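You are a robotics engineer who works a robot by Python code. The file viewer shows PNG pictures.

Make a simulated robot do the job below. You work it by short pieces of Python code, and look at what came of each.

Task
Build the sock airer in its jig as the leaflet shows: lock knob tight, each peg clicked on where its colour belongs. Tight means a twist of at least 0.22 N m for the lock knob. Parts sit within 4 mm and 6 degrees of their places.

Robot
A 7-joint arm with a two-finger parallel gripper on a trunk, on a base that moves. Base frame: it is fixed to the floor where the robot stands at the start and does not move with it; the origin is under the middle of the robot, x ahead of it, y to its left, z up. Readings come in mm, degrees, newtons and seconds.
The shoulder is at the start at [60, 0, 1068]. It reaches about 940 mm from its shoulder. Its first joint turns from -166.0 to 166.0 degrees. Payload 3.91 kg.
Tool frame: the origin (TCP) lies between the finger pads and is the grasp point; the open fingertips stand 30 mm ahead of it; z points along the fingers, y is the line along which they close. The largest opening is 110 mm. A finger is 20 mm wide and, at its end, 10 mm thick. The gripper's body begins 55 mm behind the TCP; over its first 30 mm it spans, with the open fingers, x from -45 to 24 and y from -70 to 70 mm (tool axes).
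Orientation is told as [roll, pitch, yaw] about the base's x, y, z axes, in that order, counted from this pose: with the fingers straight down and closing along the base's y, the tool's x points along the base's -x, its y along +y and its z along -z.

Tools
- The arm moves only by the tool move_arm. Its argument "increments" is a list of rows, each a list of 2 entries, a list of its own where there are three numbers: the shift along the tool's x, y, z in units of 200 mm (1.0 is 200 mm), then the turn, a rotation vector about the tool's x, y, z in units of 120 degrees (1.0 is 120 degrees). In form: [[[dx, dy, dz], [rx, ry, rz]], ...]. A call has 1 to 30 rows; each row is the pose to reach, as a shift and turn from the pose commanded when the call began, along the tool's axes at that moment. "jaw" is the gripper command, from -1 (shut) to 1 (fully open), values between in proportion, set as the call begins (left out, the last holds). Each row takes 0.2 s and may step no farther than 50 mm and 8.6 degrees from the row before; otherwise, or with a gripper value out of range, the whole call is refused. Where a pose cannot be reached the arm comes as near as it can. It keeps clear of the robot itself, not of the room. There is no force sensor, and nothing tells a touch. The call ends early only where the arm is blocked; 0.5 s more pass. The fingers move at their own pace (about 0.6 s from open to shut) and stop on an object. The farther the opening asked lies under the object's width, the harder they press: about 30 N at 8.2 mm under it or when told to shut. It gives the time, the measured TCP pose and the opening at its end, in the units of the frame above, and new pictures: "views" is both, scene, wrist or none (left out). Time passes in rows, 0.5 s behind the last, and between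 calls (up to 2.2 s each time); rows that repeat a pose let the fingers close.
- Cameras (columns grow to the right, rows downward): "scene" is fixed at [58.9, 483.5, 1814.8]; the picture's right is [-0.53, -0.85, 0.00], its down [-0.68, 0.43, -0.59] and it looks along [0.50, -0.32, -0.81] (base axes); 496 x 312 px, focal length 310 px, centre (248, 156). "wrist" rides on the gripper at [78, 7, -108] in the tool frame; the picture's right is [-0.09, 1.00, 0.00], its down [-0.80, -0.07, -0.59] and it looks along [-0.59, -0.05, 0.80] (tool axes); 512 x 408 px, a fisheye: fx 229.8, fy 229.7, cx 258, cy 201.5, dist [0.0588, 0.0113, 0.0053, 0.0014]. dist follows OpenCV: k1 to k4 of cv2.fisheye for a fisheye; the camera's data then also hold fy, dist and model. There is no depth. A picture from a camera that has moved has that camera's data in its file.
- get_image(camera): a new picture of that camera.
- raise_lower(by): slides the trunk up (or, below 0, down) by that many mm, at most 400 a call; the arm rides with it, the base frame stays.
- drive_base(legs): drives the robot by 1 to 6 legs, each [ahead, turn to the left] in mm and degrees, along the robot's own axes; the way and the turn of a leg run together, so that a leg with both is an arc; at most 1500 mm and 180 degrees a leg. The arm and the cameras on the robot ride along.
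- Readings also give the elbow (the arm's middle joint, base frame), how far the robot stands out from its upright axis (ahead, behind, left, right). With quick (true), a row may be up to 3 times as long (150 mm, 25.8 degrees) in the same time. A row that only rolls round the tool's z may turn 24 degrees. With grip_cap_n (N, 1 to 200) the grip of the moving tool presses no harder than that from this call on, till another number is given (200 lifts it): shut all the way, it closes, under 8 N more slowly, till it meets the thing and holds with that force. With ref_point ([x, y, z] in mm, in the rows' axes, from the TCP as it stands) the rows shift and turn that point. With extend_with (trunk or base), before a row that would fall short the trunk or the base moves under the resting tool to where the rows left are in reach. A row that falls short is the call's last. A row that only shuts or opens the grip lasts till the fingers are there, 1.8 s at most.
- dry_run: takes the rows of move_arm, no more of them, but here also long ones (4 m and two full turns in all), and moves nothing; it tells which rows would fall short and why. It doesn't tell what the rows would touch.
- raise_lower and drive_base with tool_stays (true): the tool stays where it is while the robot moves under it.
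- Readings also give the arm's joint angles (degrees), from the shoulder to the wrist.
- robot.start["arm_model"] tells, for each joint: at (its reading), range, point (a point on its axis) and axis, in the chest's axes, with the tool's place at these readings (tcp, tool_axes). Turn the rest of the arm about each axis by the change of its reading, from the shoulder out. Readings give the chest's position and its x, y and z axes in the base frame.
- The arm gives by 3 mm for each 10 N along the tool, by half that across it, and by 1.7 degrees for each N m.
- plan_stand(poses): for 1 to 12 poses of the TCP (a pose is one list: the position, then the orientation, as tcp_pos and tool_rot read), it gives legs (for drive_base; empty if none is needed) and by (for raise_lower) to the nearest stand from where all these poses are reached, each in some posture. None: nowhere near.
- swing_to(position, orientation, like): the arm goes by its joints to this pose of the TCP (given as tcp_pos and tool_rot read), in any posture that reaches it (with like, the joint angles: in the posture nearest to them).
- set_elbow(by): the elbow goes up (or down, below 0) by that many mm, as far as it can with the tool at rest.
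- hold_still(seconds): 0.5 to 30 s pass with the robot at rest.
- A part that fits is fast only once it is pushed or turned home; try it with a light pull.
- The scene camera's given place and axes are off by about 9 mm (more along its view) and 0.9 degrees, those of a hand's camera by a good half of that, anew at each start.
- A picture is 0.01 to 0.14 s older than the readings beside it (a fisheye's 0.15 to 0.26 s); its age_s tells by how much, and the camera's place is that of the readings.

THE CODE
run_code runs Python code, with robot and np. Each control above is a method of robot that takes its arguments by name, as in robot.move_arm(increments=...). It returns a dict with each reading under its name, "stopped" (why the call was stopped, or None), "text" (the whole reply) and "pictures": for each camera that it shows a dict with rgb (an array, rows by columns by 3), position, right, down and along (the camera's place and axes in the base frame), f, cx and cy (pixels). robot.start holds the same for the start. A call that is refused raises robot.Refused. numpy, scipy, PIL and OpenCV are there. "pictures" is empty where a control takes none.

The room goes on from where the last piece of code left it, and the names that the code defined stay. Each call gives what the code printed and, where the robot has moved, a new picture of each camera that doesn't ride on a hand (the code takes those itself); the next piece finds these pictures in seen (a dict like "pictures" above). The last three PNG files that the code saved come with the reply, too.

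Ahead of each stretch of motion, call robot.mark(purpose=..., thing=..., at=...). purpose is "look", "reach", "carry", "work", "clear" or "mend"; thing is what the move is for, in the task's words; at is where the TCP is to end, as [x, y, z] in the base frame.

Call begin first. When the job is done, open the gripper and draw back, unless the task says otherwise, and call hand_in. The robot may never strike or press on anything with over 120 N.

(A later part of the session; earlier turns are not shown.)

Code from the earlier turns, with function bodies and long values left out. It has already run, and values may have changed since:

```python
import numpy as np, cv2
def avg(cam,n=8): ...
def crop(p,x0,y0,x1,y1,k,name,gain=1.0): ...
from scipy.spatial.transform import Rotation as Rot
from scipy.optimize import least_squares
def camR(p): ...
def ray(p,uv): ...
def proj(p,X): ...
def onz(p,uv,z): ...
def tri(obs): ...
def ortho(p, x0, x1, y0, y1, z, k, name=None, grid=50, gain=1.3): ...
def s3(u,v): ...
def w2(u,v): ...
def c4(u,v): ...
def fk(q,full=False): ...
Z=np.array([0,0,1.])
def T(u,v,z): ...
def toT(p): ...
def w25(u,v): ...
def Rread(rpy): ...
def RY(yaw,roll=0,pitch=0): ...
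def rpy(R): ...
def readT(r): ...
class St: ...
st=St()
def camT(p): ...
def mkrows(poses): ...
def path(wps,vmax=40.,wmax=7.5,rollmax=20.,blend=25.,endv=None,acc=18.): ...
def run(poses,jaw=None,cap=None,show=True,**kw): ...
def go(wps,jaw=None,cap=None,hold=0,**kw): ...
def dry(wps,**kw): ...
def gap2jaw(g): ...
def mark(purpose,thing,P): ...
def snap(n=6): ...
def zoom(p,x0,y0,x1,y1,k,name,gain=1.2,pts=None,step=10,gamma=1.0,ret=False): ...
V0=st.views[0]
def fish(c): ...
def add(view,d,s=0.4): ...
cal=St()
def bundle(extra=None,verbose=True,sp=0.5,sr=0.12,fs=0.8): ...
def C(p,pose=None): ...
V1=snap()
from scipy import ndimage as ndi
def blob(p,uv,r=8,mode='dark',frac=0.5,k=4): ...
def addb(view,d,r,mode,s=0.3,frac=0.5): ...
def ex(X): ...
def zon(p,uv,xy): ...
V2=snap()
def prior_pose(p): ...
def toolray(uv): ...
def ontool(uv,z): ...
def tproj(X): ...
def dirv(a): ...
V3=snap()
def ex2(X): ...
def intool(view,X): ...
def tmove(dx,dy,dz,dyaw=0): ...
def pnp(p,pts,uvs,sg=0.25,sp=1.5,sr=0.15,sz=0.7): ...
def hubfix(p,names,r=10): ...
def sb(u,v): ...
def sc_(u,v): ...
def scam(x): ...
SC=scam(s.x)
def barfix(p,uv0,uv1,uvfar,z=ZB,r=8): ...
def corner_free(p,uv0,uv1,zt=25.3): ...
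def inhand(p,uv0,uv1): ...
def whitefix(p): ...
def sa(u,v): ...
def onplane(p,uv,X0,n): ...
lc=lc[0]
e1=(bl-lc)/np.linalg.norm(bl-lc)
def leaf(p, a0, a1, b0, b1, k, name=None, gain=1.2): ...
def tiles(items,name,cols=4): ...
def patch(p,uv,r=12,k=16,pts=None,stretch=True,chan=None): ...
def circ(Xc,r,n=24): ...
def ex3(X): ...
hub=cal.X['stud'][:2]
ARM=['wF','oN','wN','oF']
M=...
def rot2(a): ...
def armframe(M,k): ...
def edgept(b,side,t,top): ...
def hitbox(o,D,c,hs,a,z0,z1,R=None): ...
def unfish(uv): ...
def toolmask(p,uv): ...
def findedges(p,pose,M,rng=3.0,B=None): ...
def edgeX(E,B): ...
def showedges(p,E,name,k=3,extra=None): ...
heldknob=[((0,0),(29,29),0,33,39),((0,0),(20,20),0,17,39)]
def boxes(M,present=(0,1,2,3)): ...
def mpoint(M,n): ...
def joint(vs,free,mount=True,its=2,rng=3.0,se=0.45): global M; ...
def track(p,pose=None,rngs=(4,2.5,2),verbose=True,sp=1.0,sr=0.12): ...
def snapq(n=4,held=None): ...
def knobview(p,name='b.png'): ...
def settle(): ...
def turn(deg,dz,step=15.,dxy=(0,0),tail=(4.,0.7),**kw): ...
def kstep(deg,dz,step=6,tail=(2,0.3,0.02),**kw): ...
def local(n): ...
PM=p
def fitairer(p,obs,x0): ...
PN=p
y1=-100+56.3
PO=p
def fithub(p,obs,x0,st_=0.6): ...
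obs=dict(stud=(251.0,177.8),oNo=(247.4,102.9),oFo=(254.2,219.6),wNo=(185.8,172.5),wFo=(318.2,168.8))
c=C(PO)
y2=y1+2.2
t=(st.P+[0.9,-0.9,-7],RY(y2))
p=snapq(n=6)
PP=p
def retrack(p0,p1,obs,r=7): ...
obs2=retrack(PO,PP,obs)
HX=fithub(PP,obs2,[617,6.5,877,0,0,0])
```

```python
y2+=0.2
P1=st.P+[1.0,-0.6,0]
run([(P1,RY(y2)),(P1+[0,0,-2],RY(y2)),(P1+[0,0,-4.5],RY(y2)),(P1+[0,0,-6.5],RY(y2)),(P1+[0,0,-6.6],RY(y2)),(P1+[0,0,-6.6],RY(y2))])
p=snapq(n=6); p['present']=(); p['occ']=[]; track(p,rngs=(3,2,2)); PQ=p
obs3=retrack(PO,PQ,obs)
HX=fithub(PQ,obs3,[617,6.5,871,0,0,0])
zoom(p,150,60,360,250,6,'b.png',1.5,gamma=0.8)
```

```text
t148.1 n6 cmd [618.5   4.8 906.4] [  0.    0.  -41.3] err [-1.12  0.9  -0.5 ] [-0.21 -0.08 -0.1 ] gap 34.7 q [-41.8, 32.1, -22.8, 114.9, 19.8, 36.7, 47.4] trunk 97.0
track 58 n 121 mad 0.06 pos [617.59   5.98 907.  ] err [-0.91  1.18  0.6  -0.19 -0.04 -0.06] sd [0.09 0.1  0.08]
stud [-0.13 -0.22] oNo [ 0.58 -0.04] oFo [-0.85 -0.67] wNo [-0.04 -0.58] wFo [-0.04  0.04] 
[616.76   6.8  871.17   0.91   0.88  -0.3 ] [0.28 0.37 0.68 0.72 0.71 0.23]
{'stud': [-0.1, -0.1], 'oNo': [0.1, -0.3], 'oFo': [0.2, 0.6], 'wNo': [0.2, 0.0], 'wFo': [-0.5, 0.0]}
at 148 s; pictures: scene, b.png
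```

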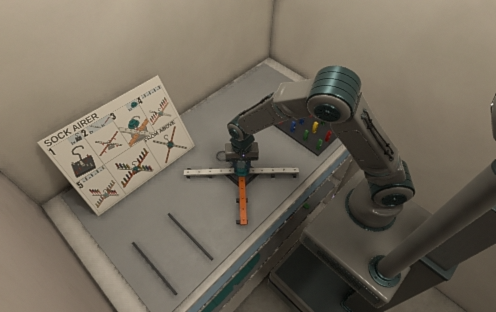

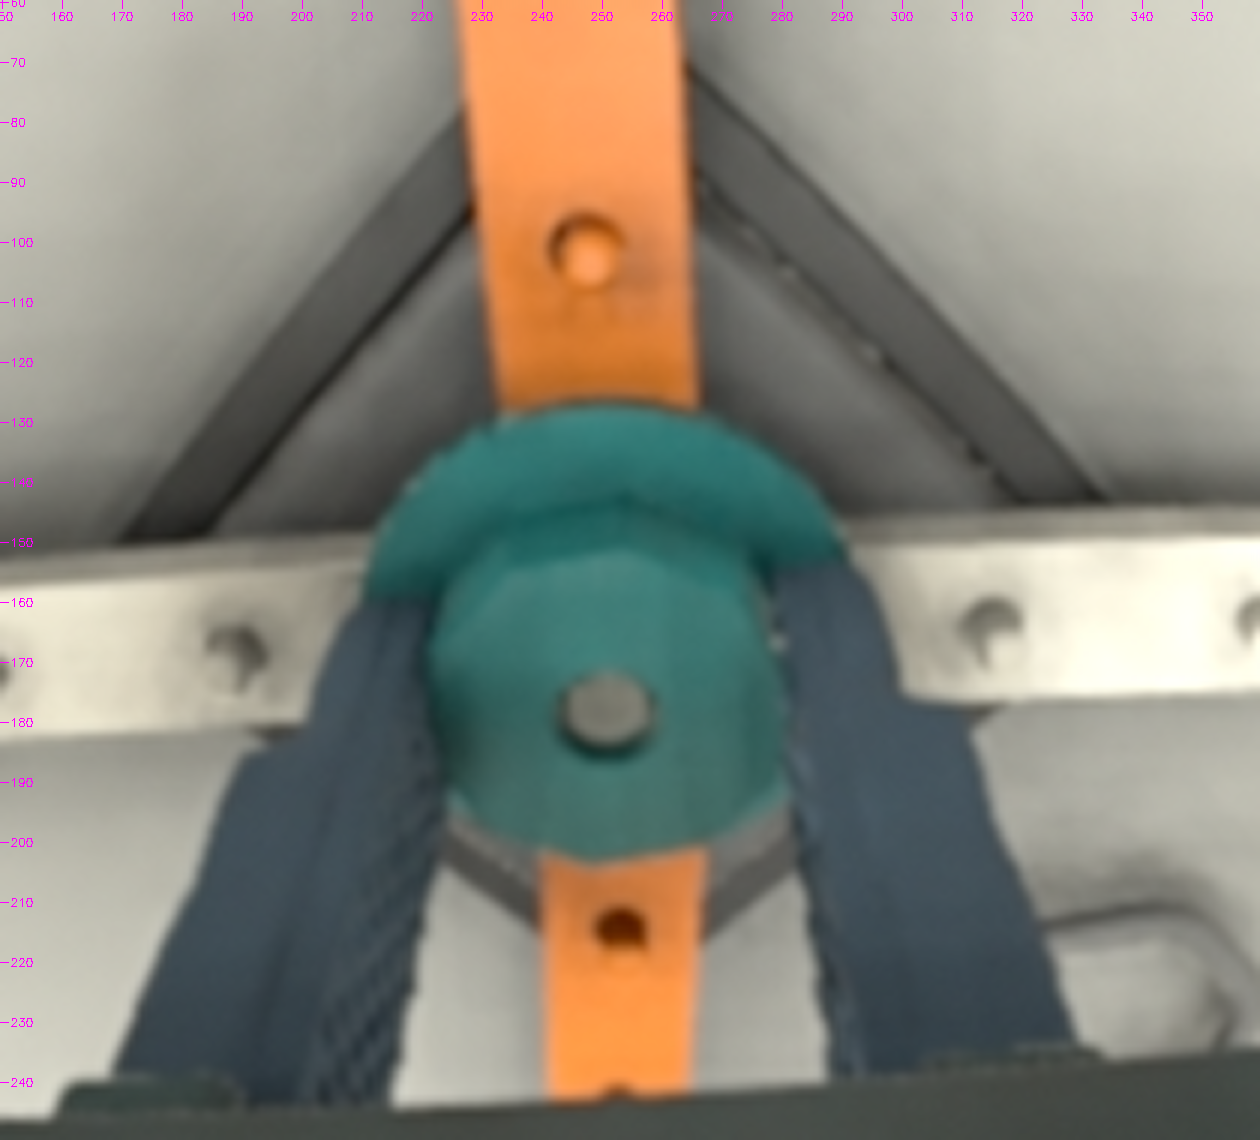

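```python
c=C(PQ)
def armangles(p,z=870.36,plot=None):
    c=C(p); h=np.array([M['hx'],M['hy']]); out={}
    for k in range(4):
        a=M['a']+90*k; rs=np.arange(34,205,2.); ts=np.arange(-22,22.01,0.2)
        Xw=np.concatenate([h+rs[:,None,None]*dirv(a)+ts[None,:,None]*dirv(a+90),np.full((len(rs),len(ts),1),z)],-1)
        uv=proj(c,Xw); rgb=np.stack([ndi.map_coordinates(p['rgb'][...,i].astype(float),[uv[...,1],uv[...,0]],order=1,mode='nearest') for i in range(3)],-1)
        I=rgb[...,0]; G=ndi.gaussian_filter1d(I,2,axis=1,order=1)
        bad=toolmask(p,uv); pts=[]
        for i,r in enumerate(rs):
            sc=G[i,:-100]-G[i,100:]; j=np.argmax(sc)
            j0=j-6+np.argmax(G[i,max(j-6,0):j+7]) if j>=6 else j; j1=j+94+np.argmin(G[i,j+94:j+107])
            if bad[i,max(j0-5,0):j1+5].any() or min(G[i,j0],-G[i,j1])<1.0: continue
            pts.append((r,(ts[j0]+ts[j1])/2,ts[j1]-ts[j0]))
        if len(pts)>8:
            pts=np.array(pts); s=least_squares(lambda x:(x[0]+x[1]*(pts[:,0]-32.5)-pts[:,1])/0.2,[0,0],loss='cauchy')
            out[k]=(s.x[0],np.degrees(s.x[1])); print(ARM[k],'n',len(pts),'r',pts[0,0],pts[-1,0],'offset %.2f angle %.2f width %.2f  at r194: %.1f'%(s.x[0],np.degrees(s.x[1]),np.median(pts[:,2]),s.x[0]+s.x[1]*162))
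    return out
PQ['held']=heldknob
armangles(PQ); print('before'); armangles(st.views[52]); armangles(st.views[50]);
S4=avg('scene',12); S4c=dict(SC); S4c['rgb']=S4['rgb']
ortho(c,400,840,-220,230,870.4,2.2,'a.png',gain=1.1);
```

```text
wF n 80 r 46.0 204.0 offset -0.63 angle 2.20 width 20.00  at r194: 5.6
oN n 32 r 34.0 96.0 offset 0.39 angle 1.43 width 20.00  at r194: 4.4
wN n 78 r 50.0 204.0 offset 0.83 angle 0.45 width 20.00  at r194: 2.1
oF n 12 r 38.0 60.0 offset -0.00 angle -3.20 width 20.20  at r194: -9.0
before
oN n 78 r 44.0 198.0 offset -0.30 angle 0.02 width 20.00  at r194: -0.2
wN n 35 r 34.0 102.0 offset -0.50 angle -0.29 width 20.20  at r194: -1.3
oF n 45 r 88.0 176.0 offset 0.02 angle -0.39 width 20.20  at r194: -1.1
wF n 13 r 38.0 62.0 offset -0.50 angle 0.54 width 20.20  at r194: 1.0
oN n 80 r 46.0 204.0 offset -0.26 angle 0.01 width 20.00  at r194: -0.2
wN n 32 r 34.0 96.0 offset -0.51 angle -0.37 width 20.20  at r194: -1.5
oF n 77 r 52.0 204.0 offset -0.03 angle -0.34 width 20.00  at r194: -1.0
at 148 s; pictures: a.png
```

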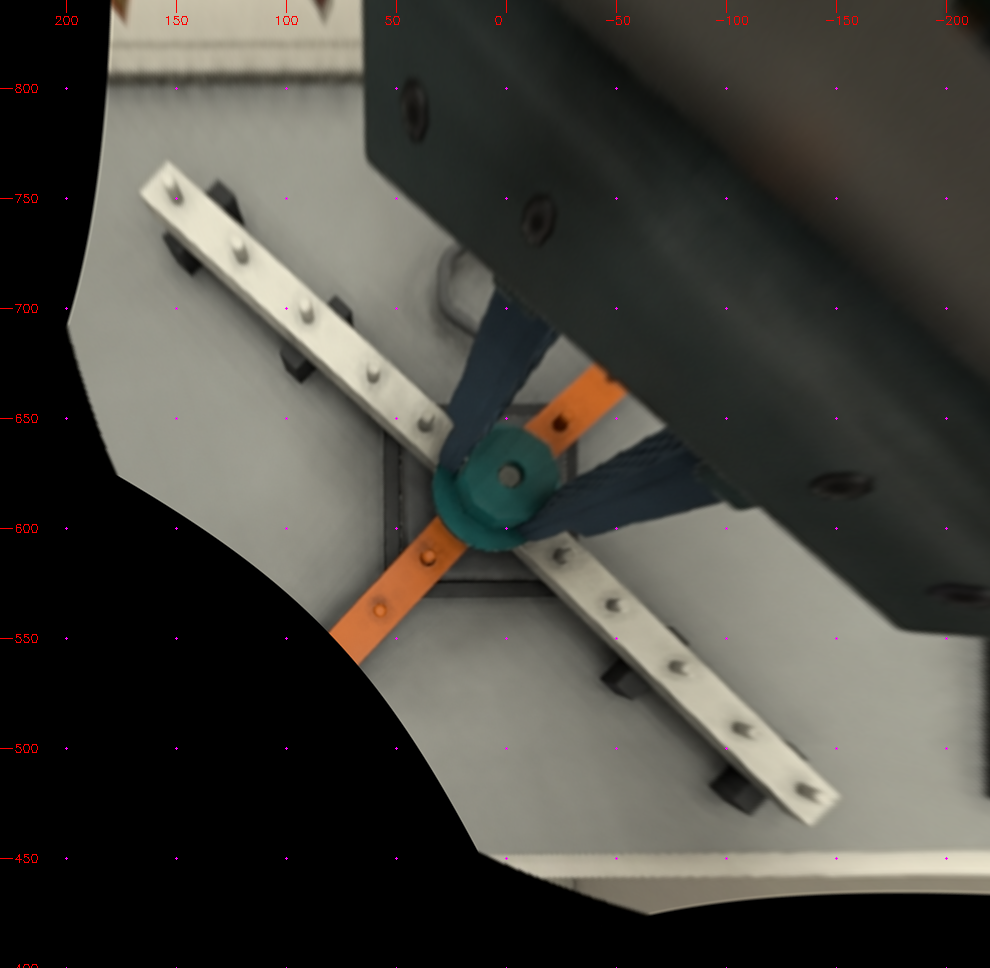

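```python
st.yaw=y2
run([(st.P+[0,0,-1.0],st.R)],jaw=-1,cap=12)
p0=snapq(held=heldknob); p0['present']=(); p0['occ']=[]; track(p0,rngs=(3,2,2))
turn(-22,0,step=6,tail=(2,0.3,0.02))
p1=snapq(held=heldknob); p1['present']=(); p1['occ']=[]; track(p1,rngs=(3,2,2))
run([(st.P+[0,0,1.0],st.R)],jaw=gap2jaw(50))
p2=snapq(held=heldknob); p2['present']=(); p2['occ']=[]; track(p2,rngs=(3,2,2))
def knobortho(q):
    im=ortho(C(q),hub[0]-30,hub[0]+30,hub[1]-30,hub[1]+30,887.5,8,None,grid=0,gain=1.0).astype(float)[...,1]
    lo,hi=np.percentile(im[145:335,145:335],[8,99]); lo-=25
    return np.dstack([np.clip((im-lo)/(hi-lo+10)*255,0,255).astype(np.uint8)]*3)
tiles([knobortho(q) for q in (st.views[52],p0,p1,p2)],'b.png',2)
armangles(p2)
```

```text
t148.7 n1 cmd [618.5   4.8 905.4] [  0.    0.  -41.3] err [-1.12  0.9   0.5 ] [-0.21 -0.08 -0.1 ] gap 35.0 q [-41.8, 32.1, -22.7, 114.8, 19.8, 36.8, 47.3] trunk 97.0
track 59 n 119 mad 0.08 pos [617.61   5.96 906.99] err [-0.89  1.16  1.59 -0.15 -0.03 -0.04] sd [0.09 0.1  0.08]
t150.2 n7 cmd [618.5   4.8 905.4] [  0.    0.  -63.3] err [ 0.42 -1.23  1.7 ] [-0.18  0.13  0.7 ] gap 37.4 q [-45.4, 33.2, -27.8, 114.7, 24.4, 38.0, 64.4] trunk 97.0
track 60 n 111 mad 0.12 pos [618.34   4.15 906.98] err [-0.16 -0.65  1.58 -0.14  0.16  0.7 ] sd [0.1  0.09 0.1 ]
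t150.9 n1 cmd [618.5   4.8 906.4] [  0.    0.  -63.3] err [0.51 0.4  0.9 ] [-0.18  0.13  0.2 ] gap 50.1 q [-45.7, 33.2, -27.9, 114.7, 24.5, 37.9, 65.0] trunk 97.0
track 61 n 106 mad 0.09 pos [618.41   5.74 906.97] err [-0.09  0.94  0.57 -0.12  0.1   0.21] sd [0.11 0.09 0.09]
wF n 73 r 46.0 190.0 offset -0.18 angle 1.48 width 20.00  at r194: 4.0
oN n 35 r 34.0 102.0 offset -0.35 angle 0.86 width 20.20  at r194: 2.1
wN n 38 r 92.0 166.0 offset -0.36 angle -0.26 width 20.20  at r194: -1.1
oF n 9 r 44.0 60.0 offset 0.46 angle -4.69 width 21.00  at r194: -12.8
at 151 s; pictures: scene, b.png
```

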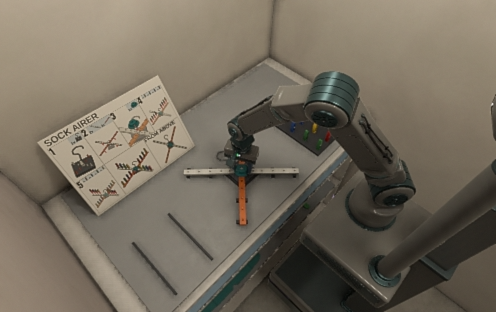

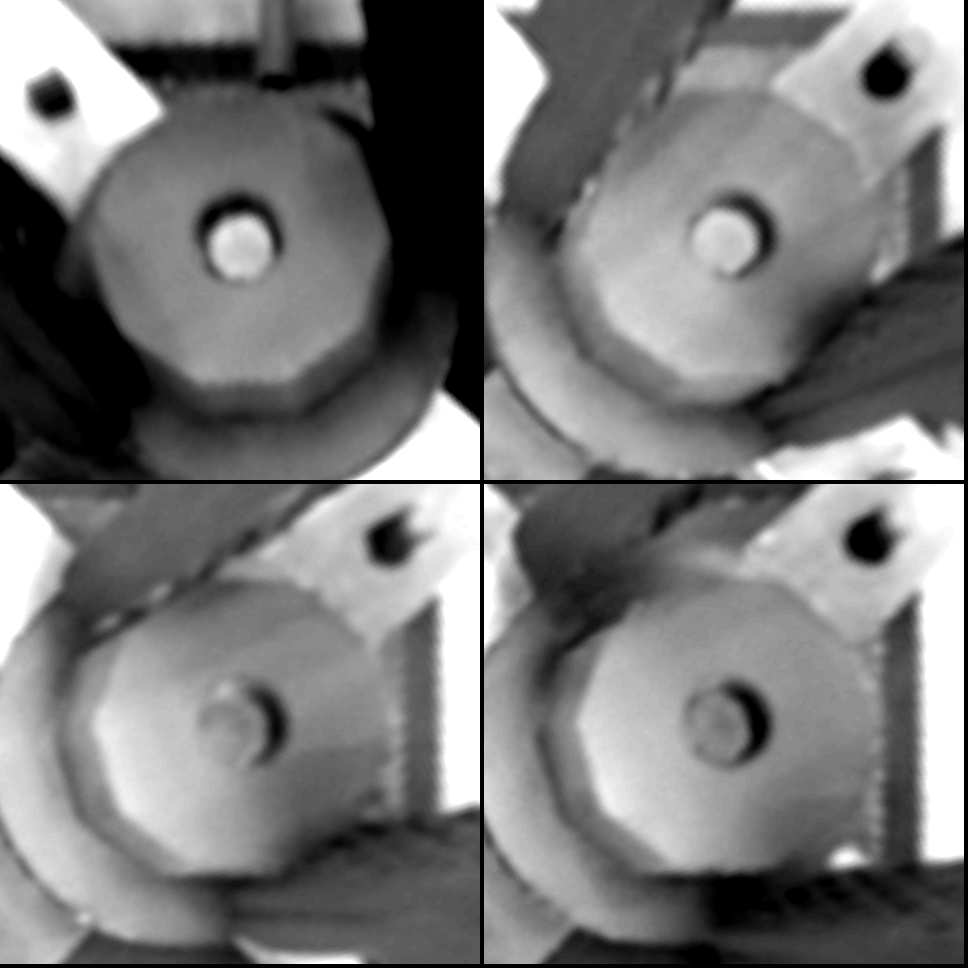

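```python
tiles([zoom(st.views[29],0,170,130,310,5,None,1.3,ret=True),zoom(st.views[15],400,130,512,290,4,None,1.3,ret=True),zoom(V2,425,220,512,370,5,None,1.3,ret=True)],'a.png',3)
tiles([zoom(V1,420,205,512,370,5,None,1.3,ret=True),zoom(st.views[11],0,180,80,310,6,None,1.3,ret=True),zoom(V3,115,190,205,260,6,None,1.3,ret=True)],'b.png',3)
zoom(S4c,20,60,210,230,7,'c.png',1.7,gamma=0.8)
```

```text
at 151 s; pictures: a.png, b.png, c.png
```

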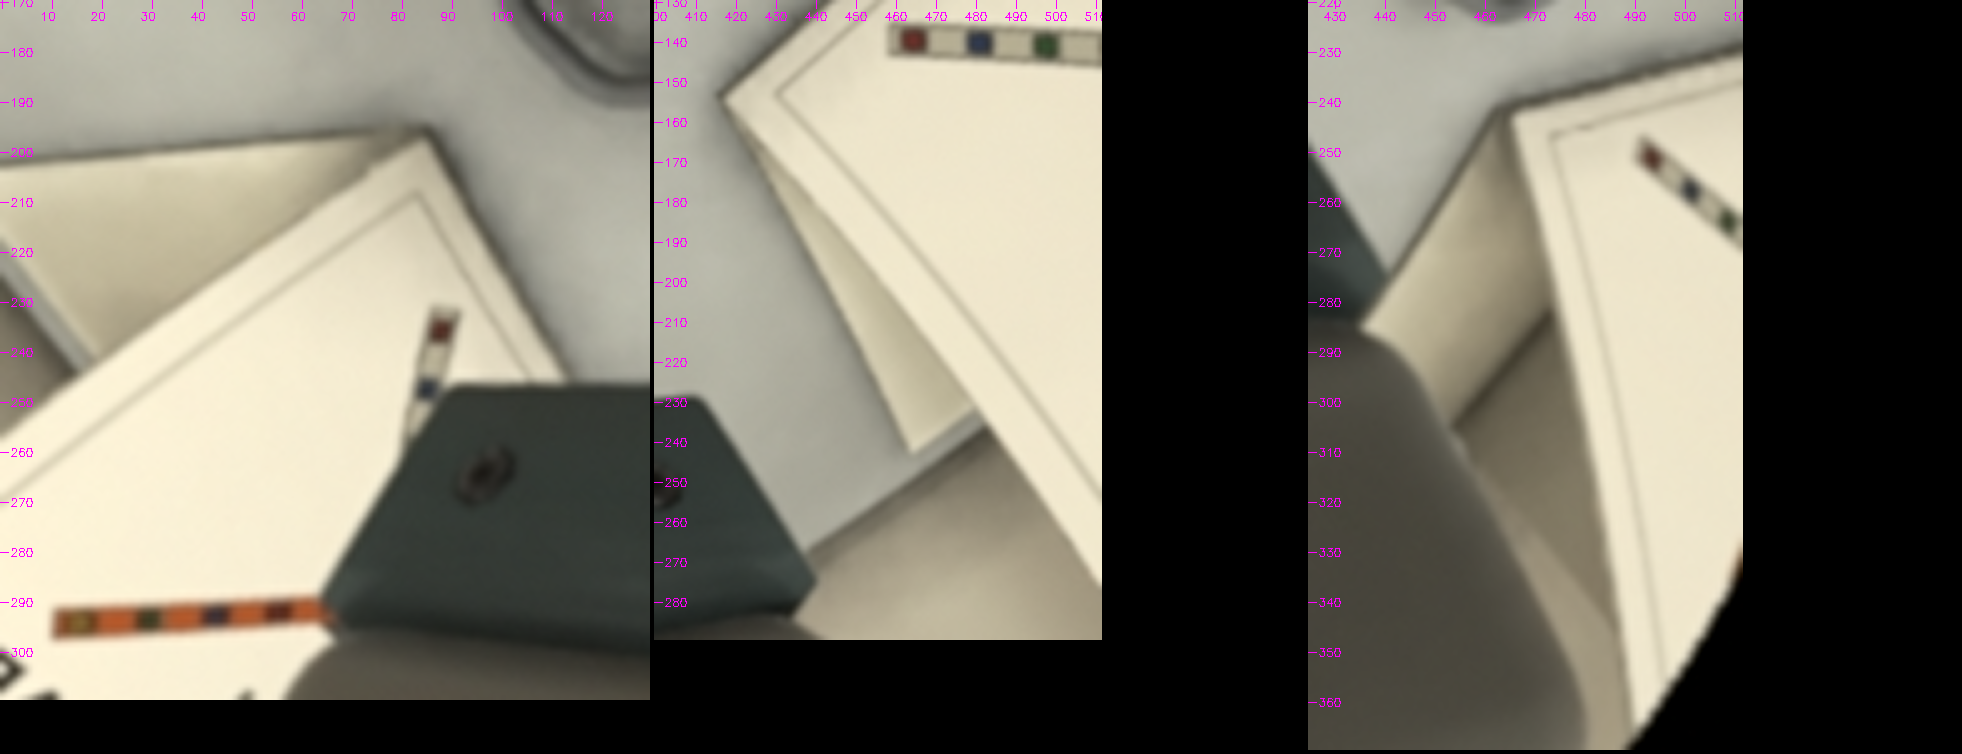

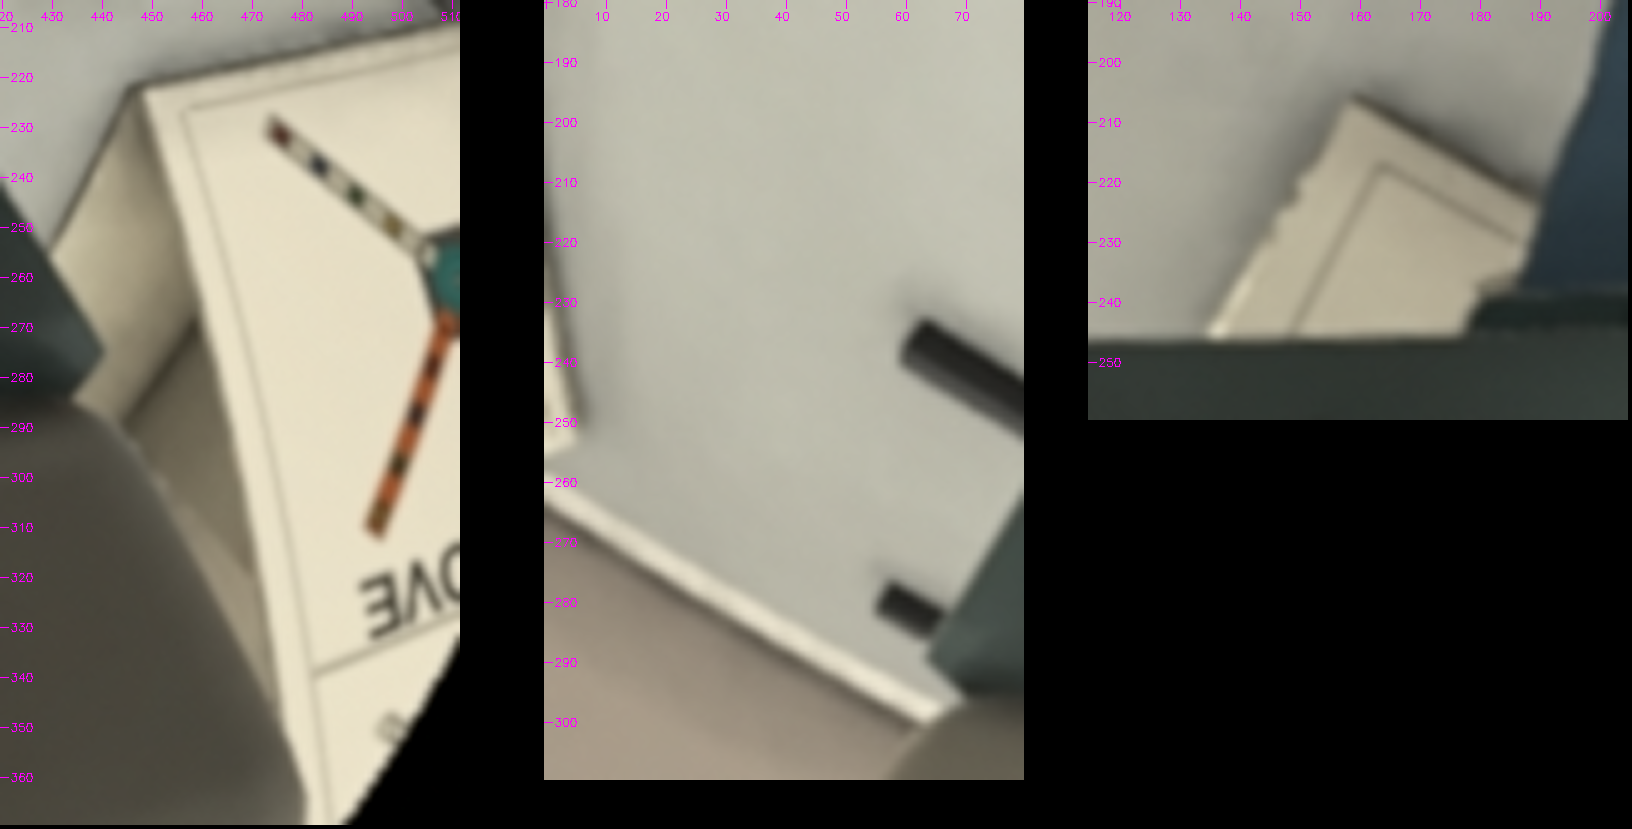

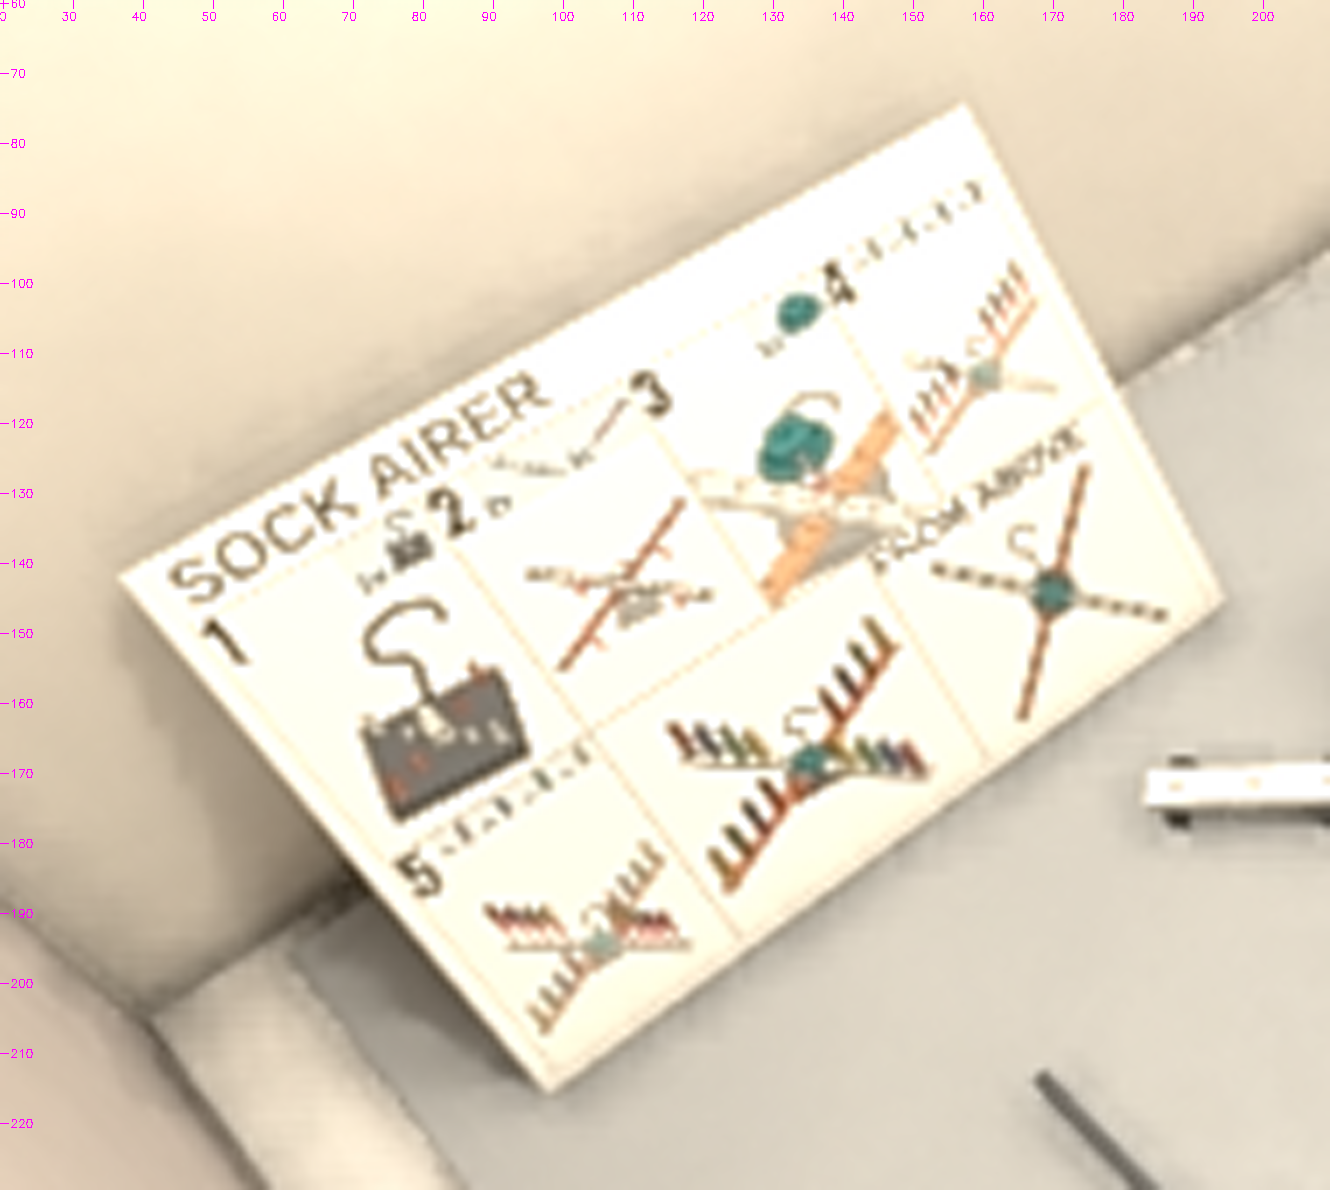

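```python
lc2=onz(C(PM),w25(801,205),855.6); lc2b=onz(C(PN),w25(786,251),855.6); print(lc2,lc2b)
bl2=onz(S4c,(97.8,215.8),855.6)+ (lc2-onz(S4c,(194.7,145.5),855.6)); print(bl2)
e1n=(bl2-lc2)/np.linalg.norm(bl2-lc2); inc=np.radians(55); e2n=np.array([e1n[1],-e1n[0],0])*np.cos(inc)+Z*np.sin(inc); nn_=np.cross(e2n,e1n)
for q,uvs in ((PM,[w25(1280,342),w25(1000,252)]),(PN,[w25(1280,368),w25(1000,285)])):
    for uv in uvs:
        X_=onplane(C(q),uv,lc2,e1n); print('edge',X_,np.degrees(np.arctan2(X_[2]-lc2[2],X_[0]-lc2[0])))
def rect(p,uvc,uvd,k=14,L=(-22,62),W=18):
    c=C(p); A=onplane(c,uvc,lc2,nn_); B=onplane(c,uvd,lc2,nn_); sc=np.linalg.norm(B-A)/40; d=(B-A)/np.linalg.norm(B-A); t=np.cross(nn_,d)
    a,b=np.meshgrid(np.arange(L[0],L[1],1/k),np.arange(-W,W,1/k)); uv=proj(c,A+sc*(a[...,None]*d+b[...,None]*t)).astype(np.float32)
    im=cv2.remap(p['rgb'],uv[...,0],uv[...,1],cv2.INTER_LANCZOS4); im=np.ascontiguousarray(np.clip(im*1.5-30,0,255).astype(np.uint8))
    for x in range(-20,62,2): cv2.line(im,(int((x-L[0])*k),0),(int((x-L[0])*k),8 if x%10 else 16),(255,0,255),1)
    for y in range(-16,18,2): cv2.line(im,(0,int((y+W)*k)),(8 if y%10 else 16,int((y+W)*k)),(255,0,255),1)
    print('scale',sc); return im
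tiles([rect(PN,blob(PN,w25(807,97),7,'dark')[0],blob(PN,w25(831,46),7,'dark')[0]),rect(PM,blob(PM,(340,21),7,'dark')[0],(353.2,2.8))],'a.png',1)
```

```text
[835.38  47.3  855.6 ] [835.08  47.01 855.6 ]
[832.16 468.89 855.6 ]
edge [887.63  47.7  954.61] 62.17760479069734
edge [860.92  47.49 911.78] 65.55171144780597
edge [887.37  47.7  953.62] 62.05731467428947
edge [865.48  47.53 908.94] 60.56243345911216
scale 0.3284542149135917
scale 0.3275574082061331
at 151 s; pictures: a.png
```

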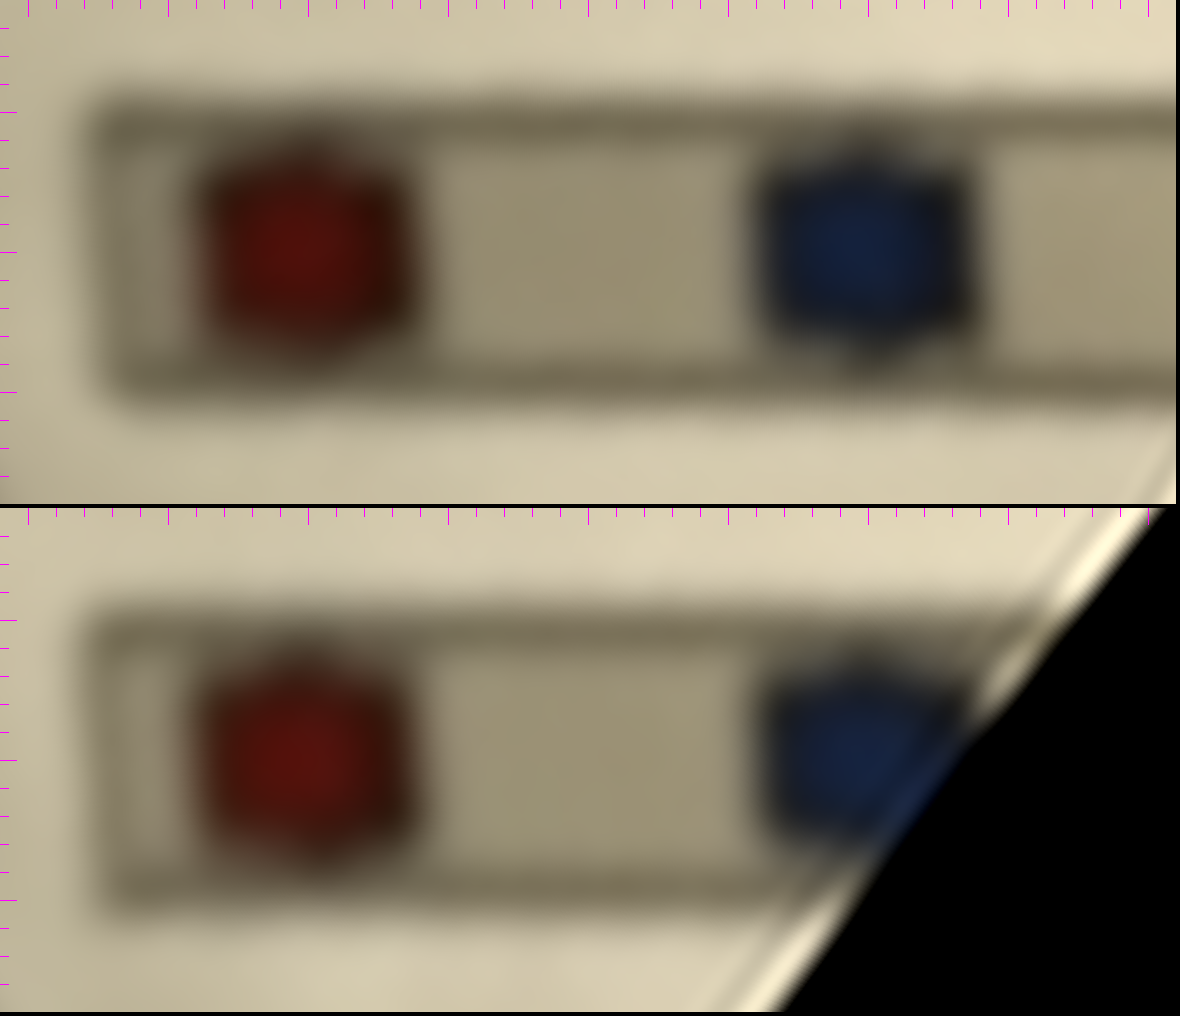

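```python
for q,uvs in ((st.views[29],[(85.3,196.8),(0,256.5)]),(V1,[(448,222.5),(477.5,350)]),(V0,[(425.5,203),(449,297)]),(V2,[(465.3,242.5),(489.5,365)])):
    A,B=[onplane(C(q),uv,lc,e1) for uv in uvs]; print(A,B,np.degrees(np.arctan2(B[2]-A[2],B[0]-A[0])))
print('foot',onz(C(st.views[15]),(464,243),853),onz(C(st.views[29]),(0,202),853))
inc=np.radians(60); e2n=np.array([np.cos(inc),0,np.sin(inc)])
RL=np.array([e2n,np.cross([0,1,0],e2n),[0,1,0]]).T; print(RL,np.linalg.det(RL))
GL=lc2+e2n*105+[0,0,0]; print(GL)
hp=np.array([700,-60,1000.])
dry([(st.P+[0,0,60],st.R),(GL+[0,-60,0],RL),(GL+[0,0,0],RL),(GL+[-45,-7,0],RL)],wmax=8.3)
```

```text
[784.69  38.63 854.73] [834.76  39.28 937.37] 58.79064212612486
[785.25  38.64 854.15] [856.97  39.56 983.34] 60.95961313041553
[785.15  38.64 856.42] [856.05  39.55 972.85] 58.661045268892615
[785.86  38.65 854.57] [852.72  39.51 969.74] 59.864640971761936
foot [975.1   42.28 853.  ] [948.97  40.   853.  ]
[[ 0.5   0.87  0.  ]
 [ 0.    0.    1.  ]
 [ 0.87 -0.5   0.  ]] 1.0
[887.88  47.3  946.53]
18
every row is in reach
at 151 s; pictures: scene
```

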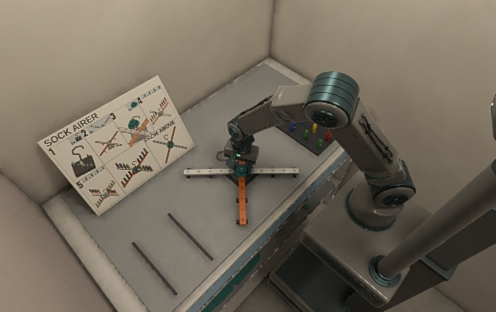

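```python
mark('clear','lock knob',[610,12,960])
def goq(wps,jaw=None,cap=None,tail=2,**kw):
    kw.setdefault('wmax',8.3); kw.setdefault('endv',4)
    ps=path(wps,**kw); return run(ps+[ps[-1]]*tail,jaw,cap)
goq([(st.P+[0,0,25],st.R),([610,12,960],RY(-55))],tail=1,blend=10)
p=snapq(n=6); p['present']=(); track(p,rngs=(3,2,2)); PR=p
crop(p,0,0,512,408,2.5,'a.png',1.2)
armangles(p)
c=C(p); tiles([patch(p,proj(c,mpoint(M,n)),chan=0,pts=proj(c,circ(mpoint(M,n),2.7,12))) for n in ('oNo','oFo','wNo','wFo')],'b.png')
```

```text
t152.1 n5 cmd [610.  12. 960.] [  0.   0. -55.] err [-1.42 -1.46 -0.6 ] [-0.08 -0.06 -0.1 ] gap 50.2 q [-48.4, 26.5, -29.4, 114.3, 18.4, 43.7, 63.2] trunk 97.0
track 62 n 152 mad 0.13 pos [610.02  12.22 958.86] err [ 0.02  0.22 -1.14 -0.19 -0.06 -0.17] sd [0.17 0.17 0.12]
wF n 86 r 34.0 204.0 offset -0.19 angle 1.57 width 20.20  at r194: 4.2
oN n 43 r 34.0 118.0 offset -0.32 angle 0.90 width 20.20  at r194: 2.2
wN n 62 r 34.0 204.0 offset -0.35 angle -0.16 width 20.40  at r194: -0.8
oF n 34 r 34.0 100.0 offset -0.17 angle -3.67 width 20.40  at r194: -10.6
at 152 s; pictures: scene, a.png, b.png
```

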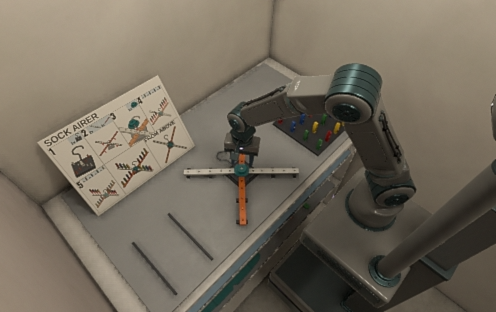

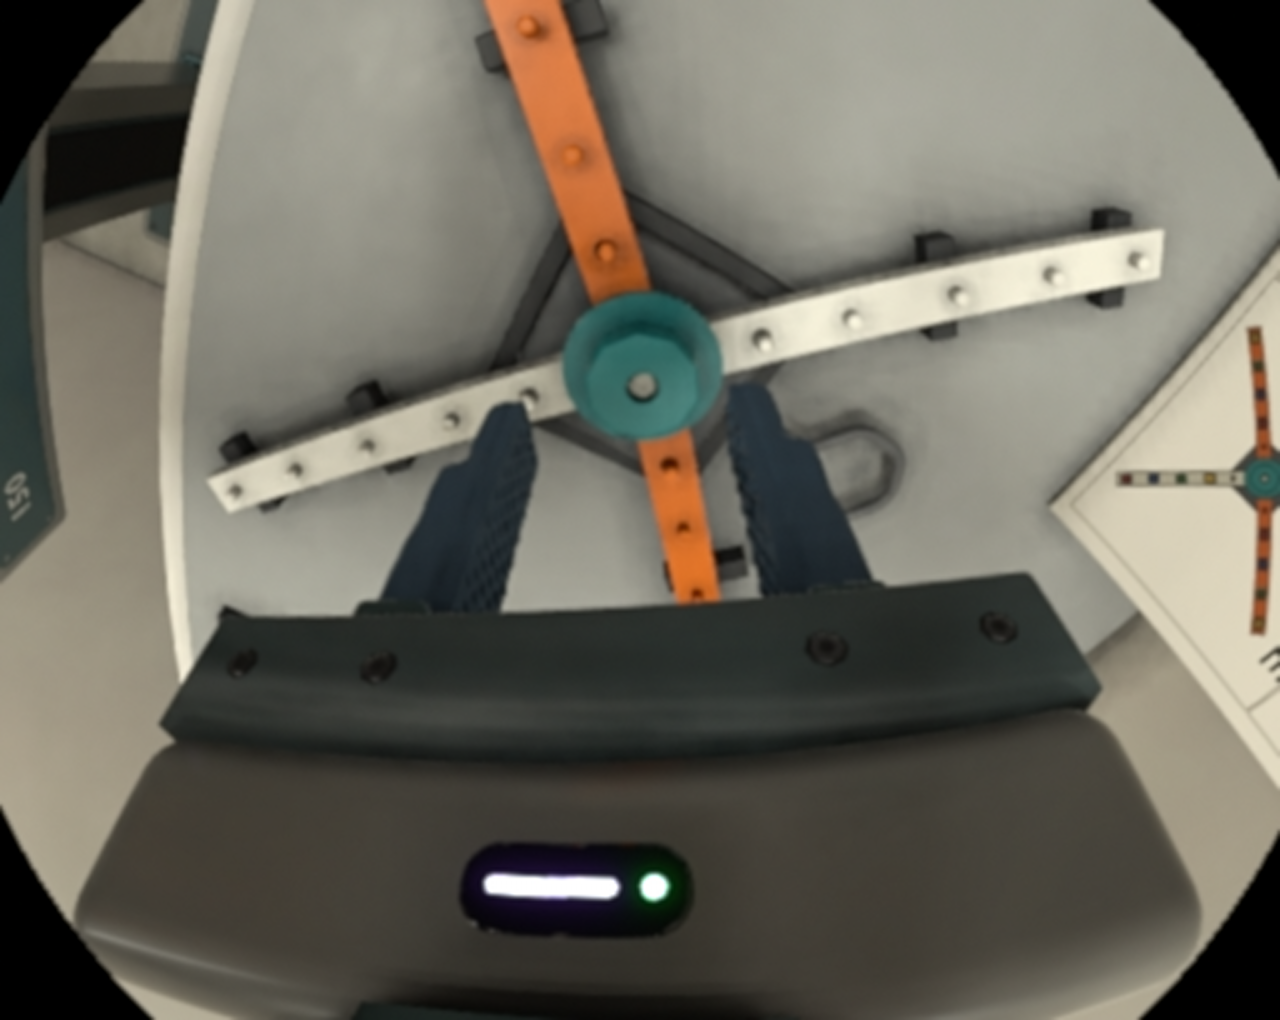

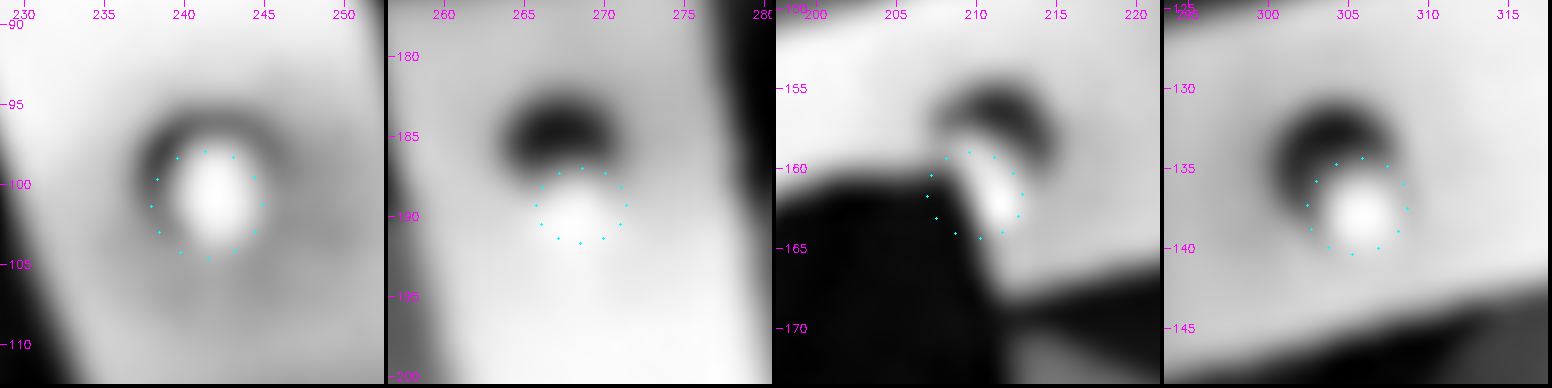

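```python
HUB=np.array([M['hx'],M['hy']])
def armpt(k,r,t,z): a=M['a']+90*k; return np.r_[HUB+dirv(a)*r+dirv(a+90)*t,z]
def look(held=None,present=(),rngs=(3,2,2)):
    p=snapq(n=4,held=held); p['present']=present; track(p,rngs=rngs); return p
g=armpt(1,174,-2.0,894)
mark('mend','orange arm',g)
goq([(g+[8,-8,40],RY(-45)),(g,RY(-45))],jaw=gap2jaw(42),tail=1,blend=15)
p=look(); armangles(p); print('TCP lateral',(cal.pose[p['id']][0][:2]-HUB)@dirv(M['a']+180))
crop(p,0,0,512,408,2,'a.png',1.2)
```

```text
t153.7 n8 cmd [494.28 130.05 894.  ] [  0.   0. -45.] err [-1.42 -0.78 -0.4 ] [-0.07 -0.07  0.2 ] gap 42.1 q [-63.7, 30.2, -21.0, 121.6, 19.9, 31.4, 73.0] trunk 97.0
track 63 n 16 mad 0.14 pos [493.33 129.37 894.46] err [-0.96 -0.69  0.46 -0.09 -0.1   0.14] sd [0.17 0.23 0.43]
oN n 36 r 126.0 204.0 offset -0.29 angle 0.92 width 20.40  at r194: 2.3
TCP lateral -0.8411560294649023
at 154 s; pictures: scene, a.png
```

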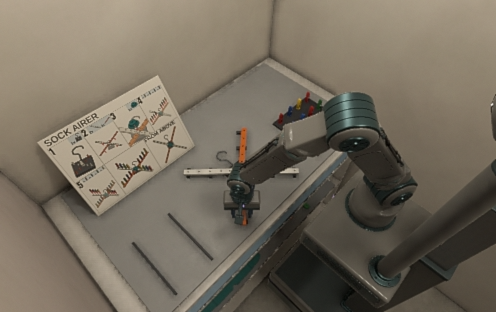

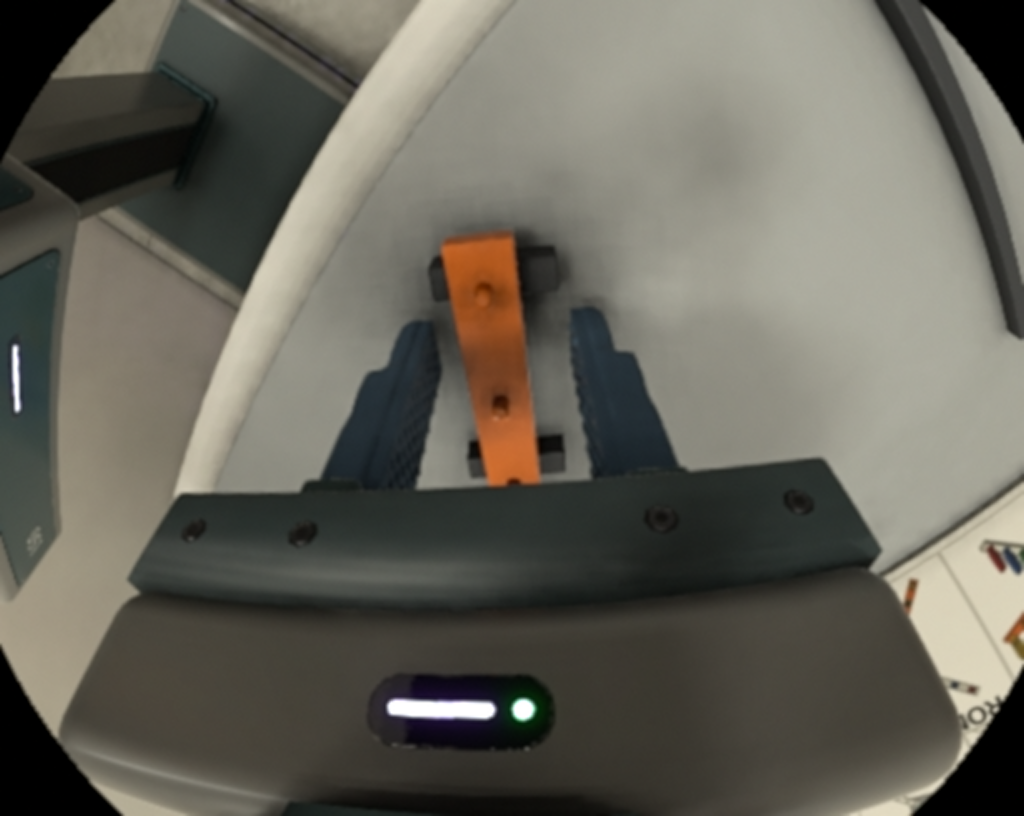

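```python
d=np.r_[dirv(M['a']+180),0]*(-1.1)
run([(st.P+d,st.R)],jaw=-1)
run([(st.P,st.R)],jaw=gap2jaw(40))
p=look(); armangles(p)
```

```text
t154.9 n1 cmd [495.05 130.84 894.  ] [  0.   0. -45.] err [-2.39 -0.7  -1.1 ] [-0.21 -0.07  0.3 ] gap 22.8 q [-63.8, 30.3, -21.0, 121.3, 19.8, 31.7, 73.1] trunk 97.0
t155.6 n1 cmd [495.05 130.84 894.  ] [  0.   0. -45.] err [-1.83 -0.94 -1.1 ] [-0.28 -0.    0.3 ] gap 40.0 q [-63.7, 30.4, -21.0, 121.2, 19.8, 31.8, 73.1] trunk 97.0
track 64 n 16 mad 0.09 pos [494.81 130.95 893.35] err [-0.24  0.11 -0.65 -0.2   0.06  0.17] sd [0.16 0.23 0.42]
oN n 30 r 128.0 204.0 offset -0.31 angle -0.50 width 20.20  at r194: -1.7
at 156 s; pictures: scene
```

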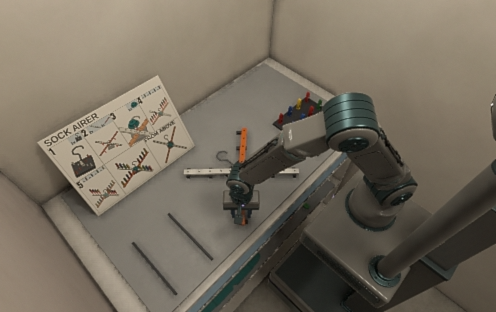

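```python
g=armpt(0,174,-2.4,894)
mark('mend','white arm',g)
goq([(st.P+[0,0,32],st.R),(g+[-6,0,36],RY(-135)),(g,RY(-135))],jaw=gap2jaw(42),tail=1,blend=14)
p=look(); armangles(p); lat=(cal.pose[p['id']][0][:2]-HUB)@dirv(M['a']+90); print('TCP lateral',lat)
crop(p,0,0,512,408,2,'a.png',1.2); PS=p
d=np.r_[dirv(M['a']+90),0]*(-2.1-lat)
run([(st.P+d,st.R)],jaw=-1)
run([(st.P,st.R)],jaw=gap2jaw(40))
p=look(); armangles(p)
```

```text
t159.0 n16 cmd [740.66 128.88 894.  ] [   0.    0. -135.] err [-0.82  0.99  0.6 ] [-0.07  0.21  0.3 ] gap 41.7 q [-52.2, 57.6, -40.4, 76.2, 39.0, 60.4, 140.4] trunk 97.0
track 65 n 11 mad 0.09 pos [740.15 130.67 893.56] err [-0.51  1.79 -0.44  0.03  0.13  0.18] sd [0.31 0.25 0.5 ]
wF n 39 r 128.0 204.0 offset -0.52 angle 1.36 width 20.60  at r194: 3.3
TCP lateral -0.7803370370075178
t160.2 n1 cmd [741.6  127.96 894.  ] [   0.    0. -135.] err [-0.55  1.41 -0.2 ] [-0.    0.14  0.3 ] gap 19.5 q [-51.9, 57.7, -40.4, 75.9, 39.0, 60.5, 140.4] trunk 97.0
t160.8 n1 cmd [741.6  127.96 894.  ] [   0.    0. -135.] err [-0.54  0.59  0.4 ] [-0.07  0.21  0.2 ] gap 39.1 q [-51.9, 57.6, -40.4, 76.0, 39.0, 60.5, 140.3] trunk 97.0
track 66 n 15 mad 0.14 pos [741.1  128.95 894.36] err [-0.49  1.    0.36  0.01  0.15  0.11] sd [0.24 0.17 0.45]
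wF n 40 r 126.0 204.0 offset -0.73 angle -0.64 width 20.20  at r194: -2.5
at 161 s; pictures: scene, a.png
```

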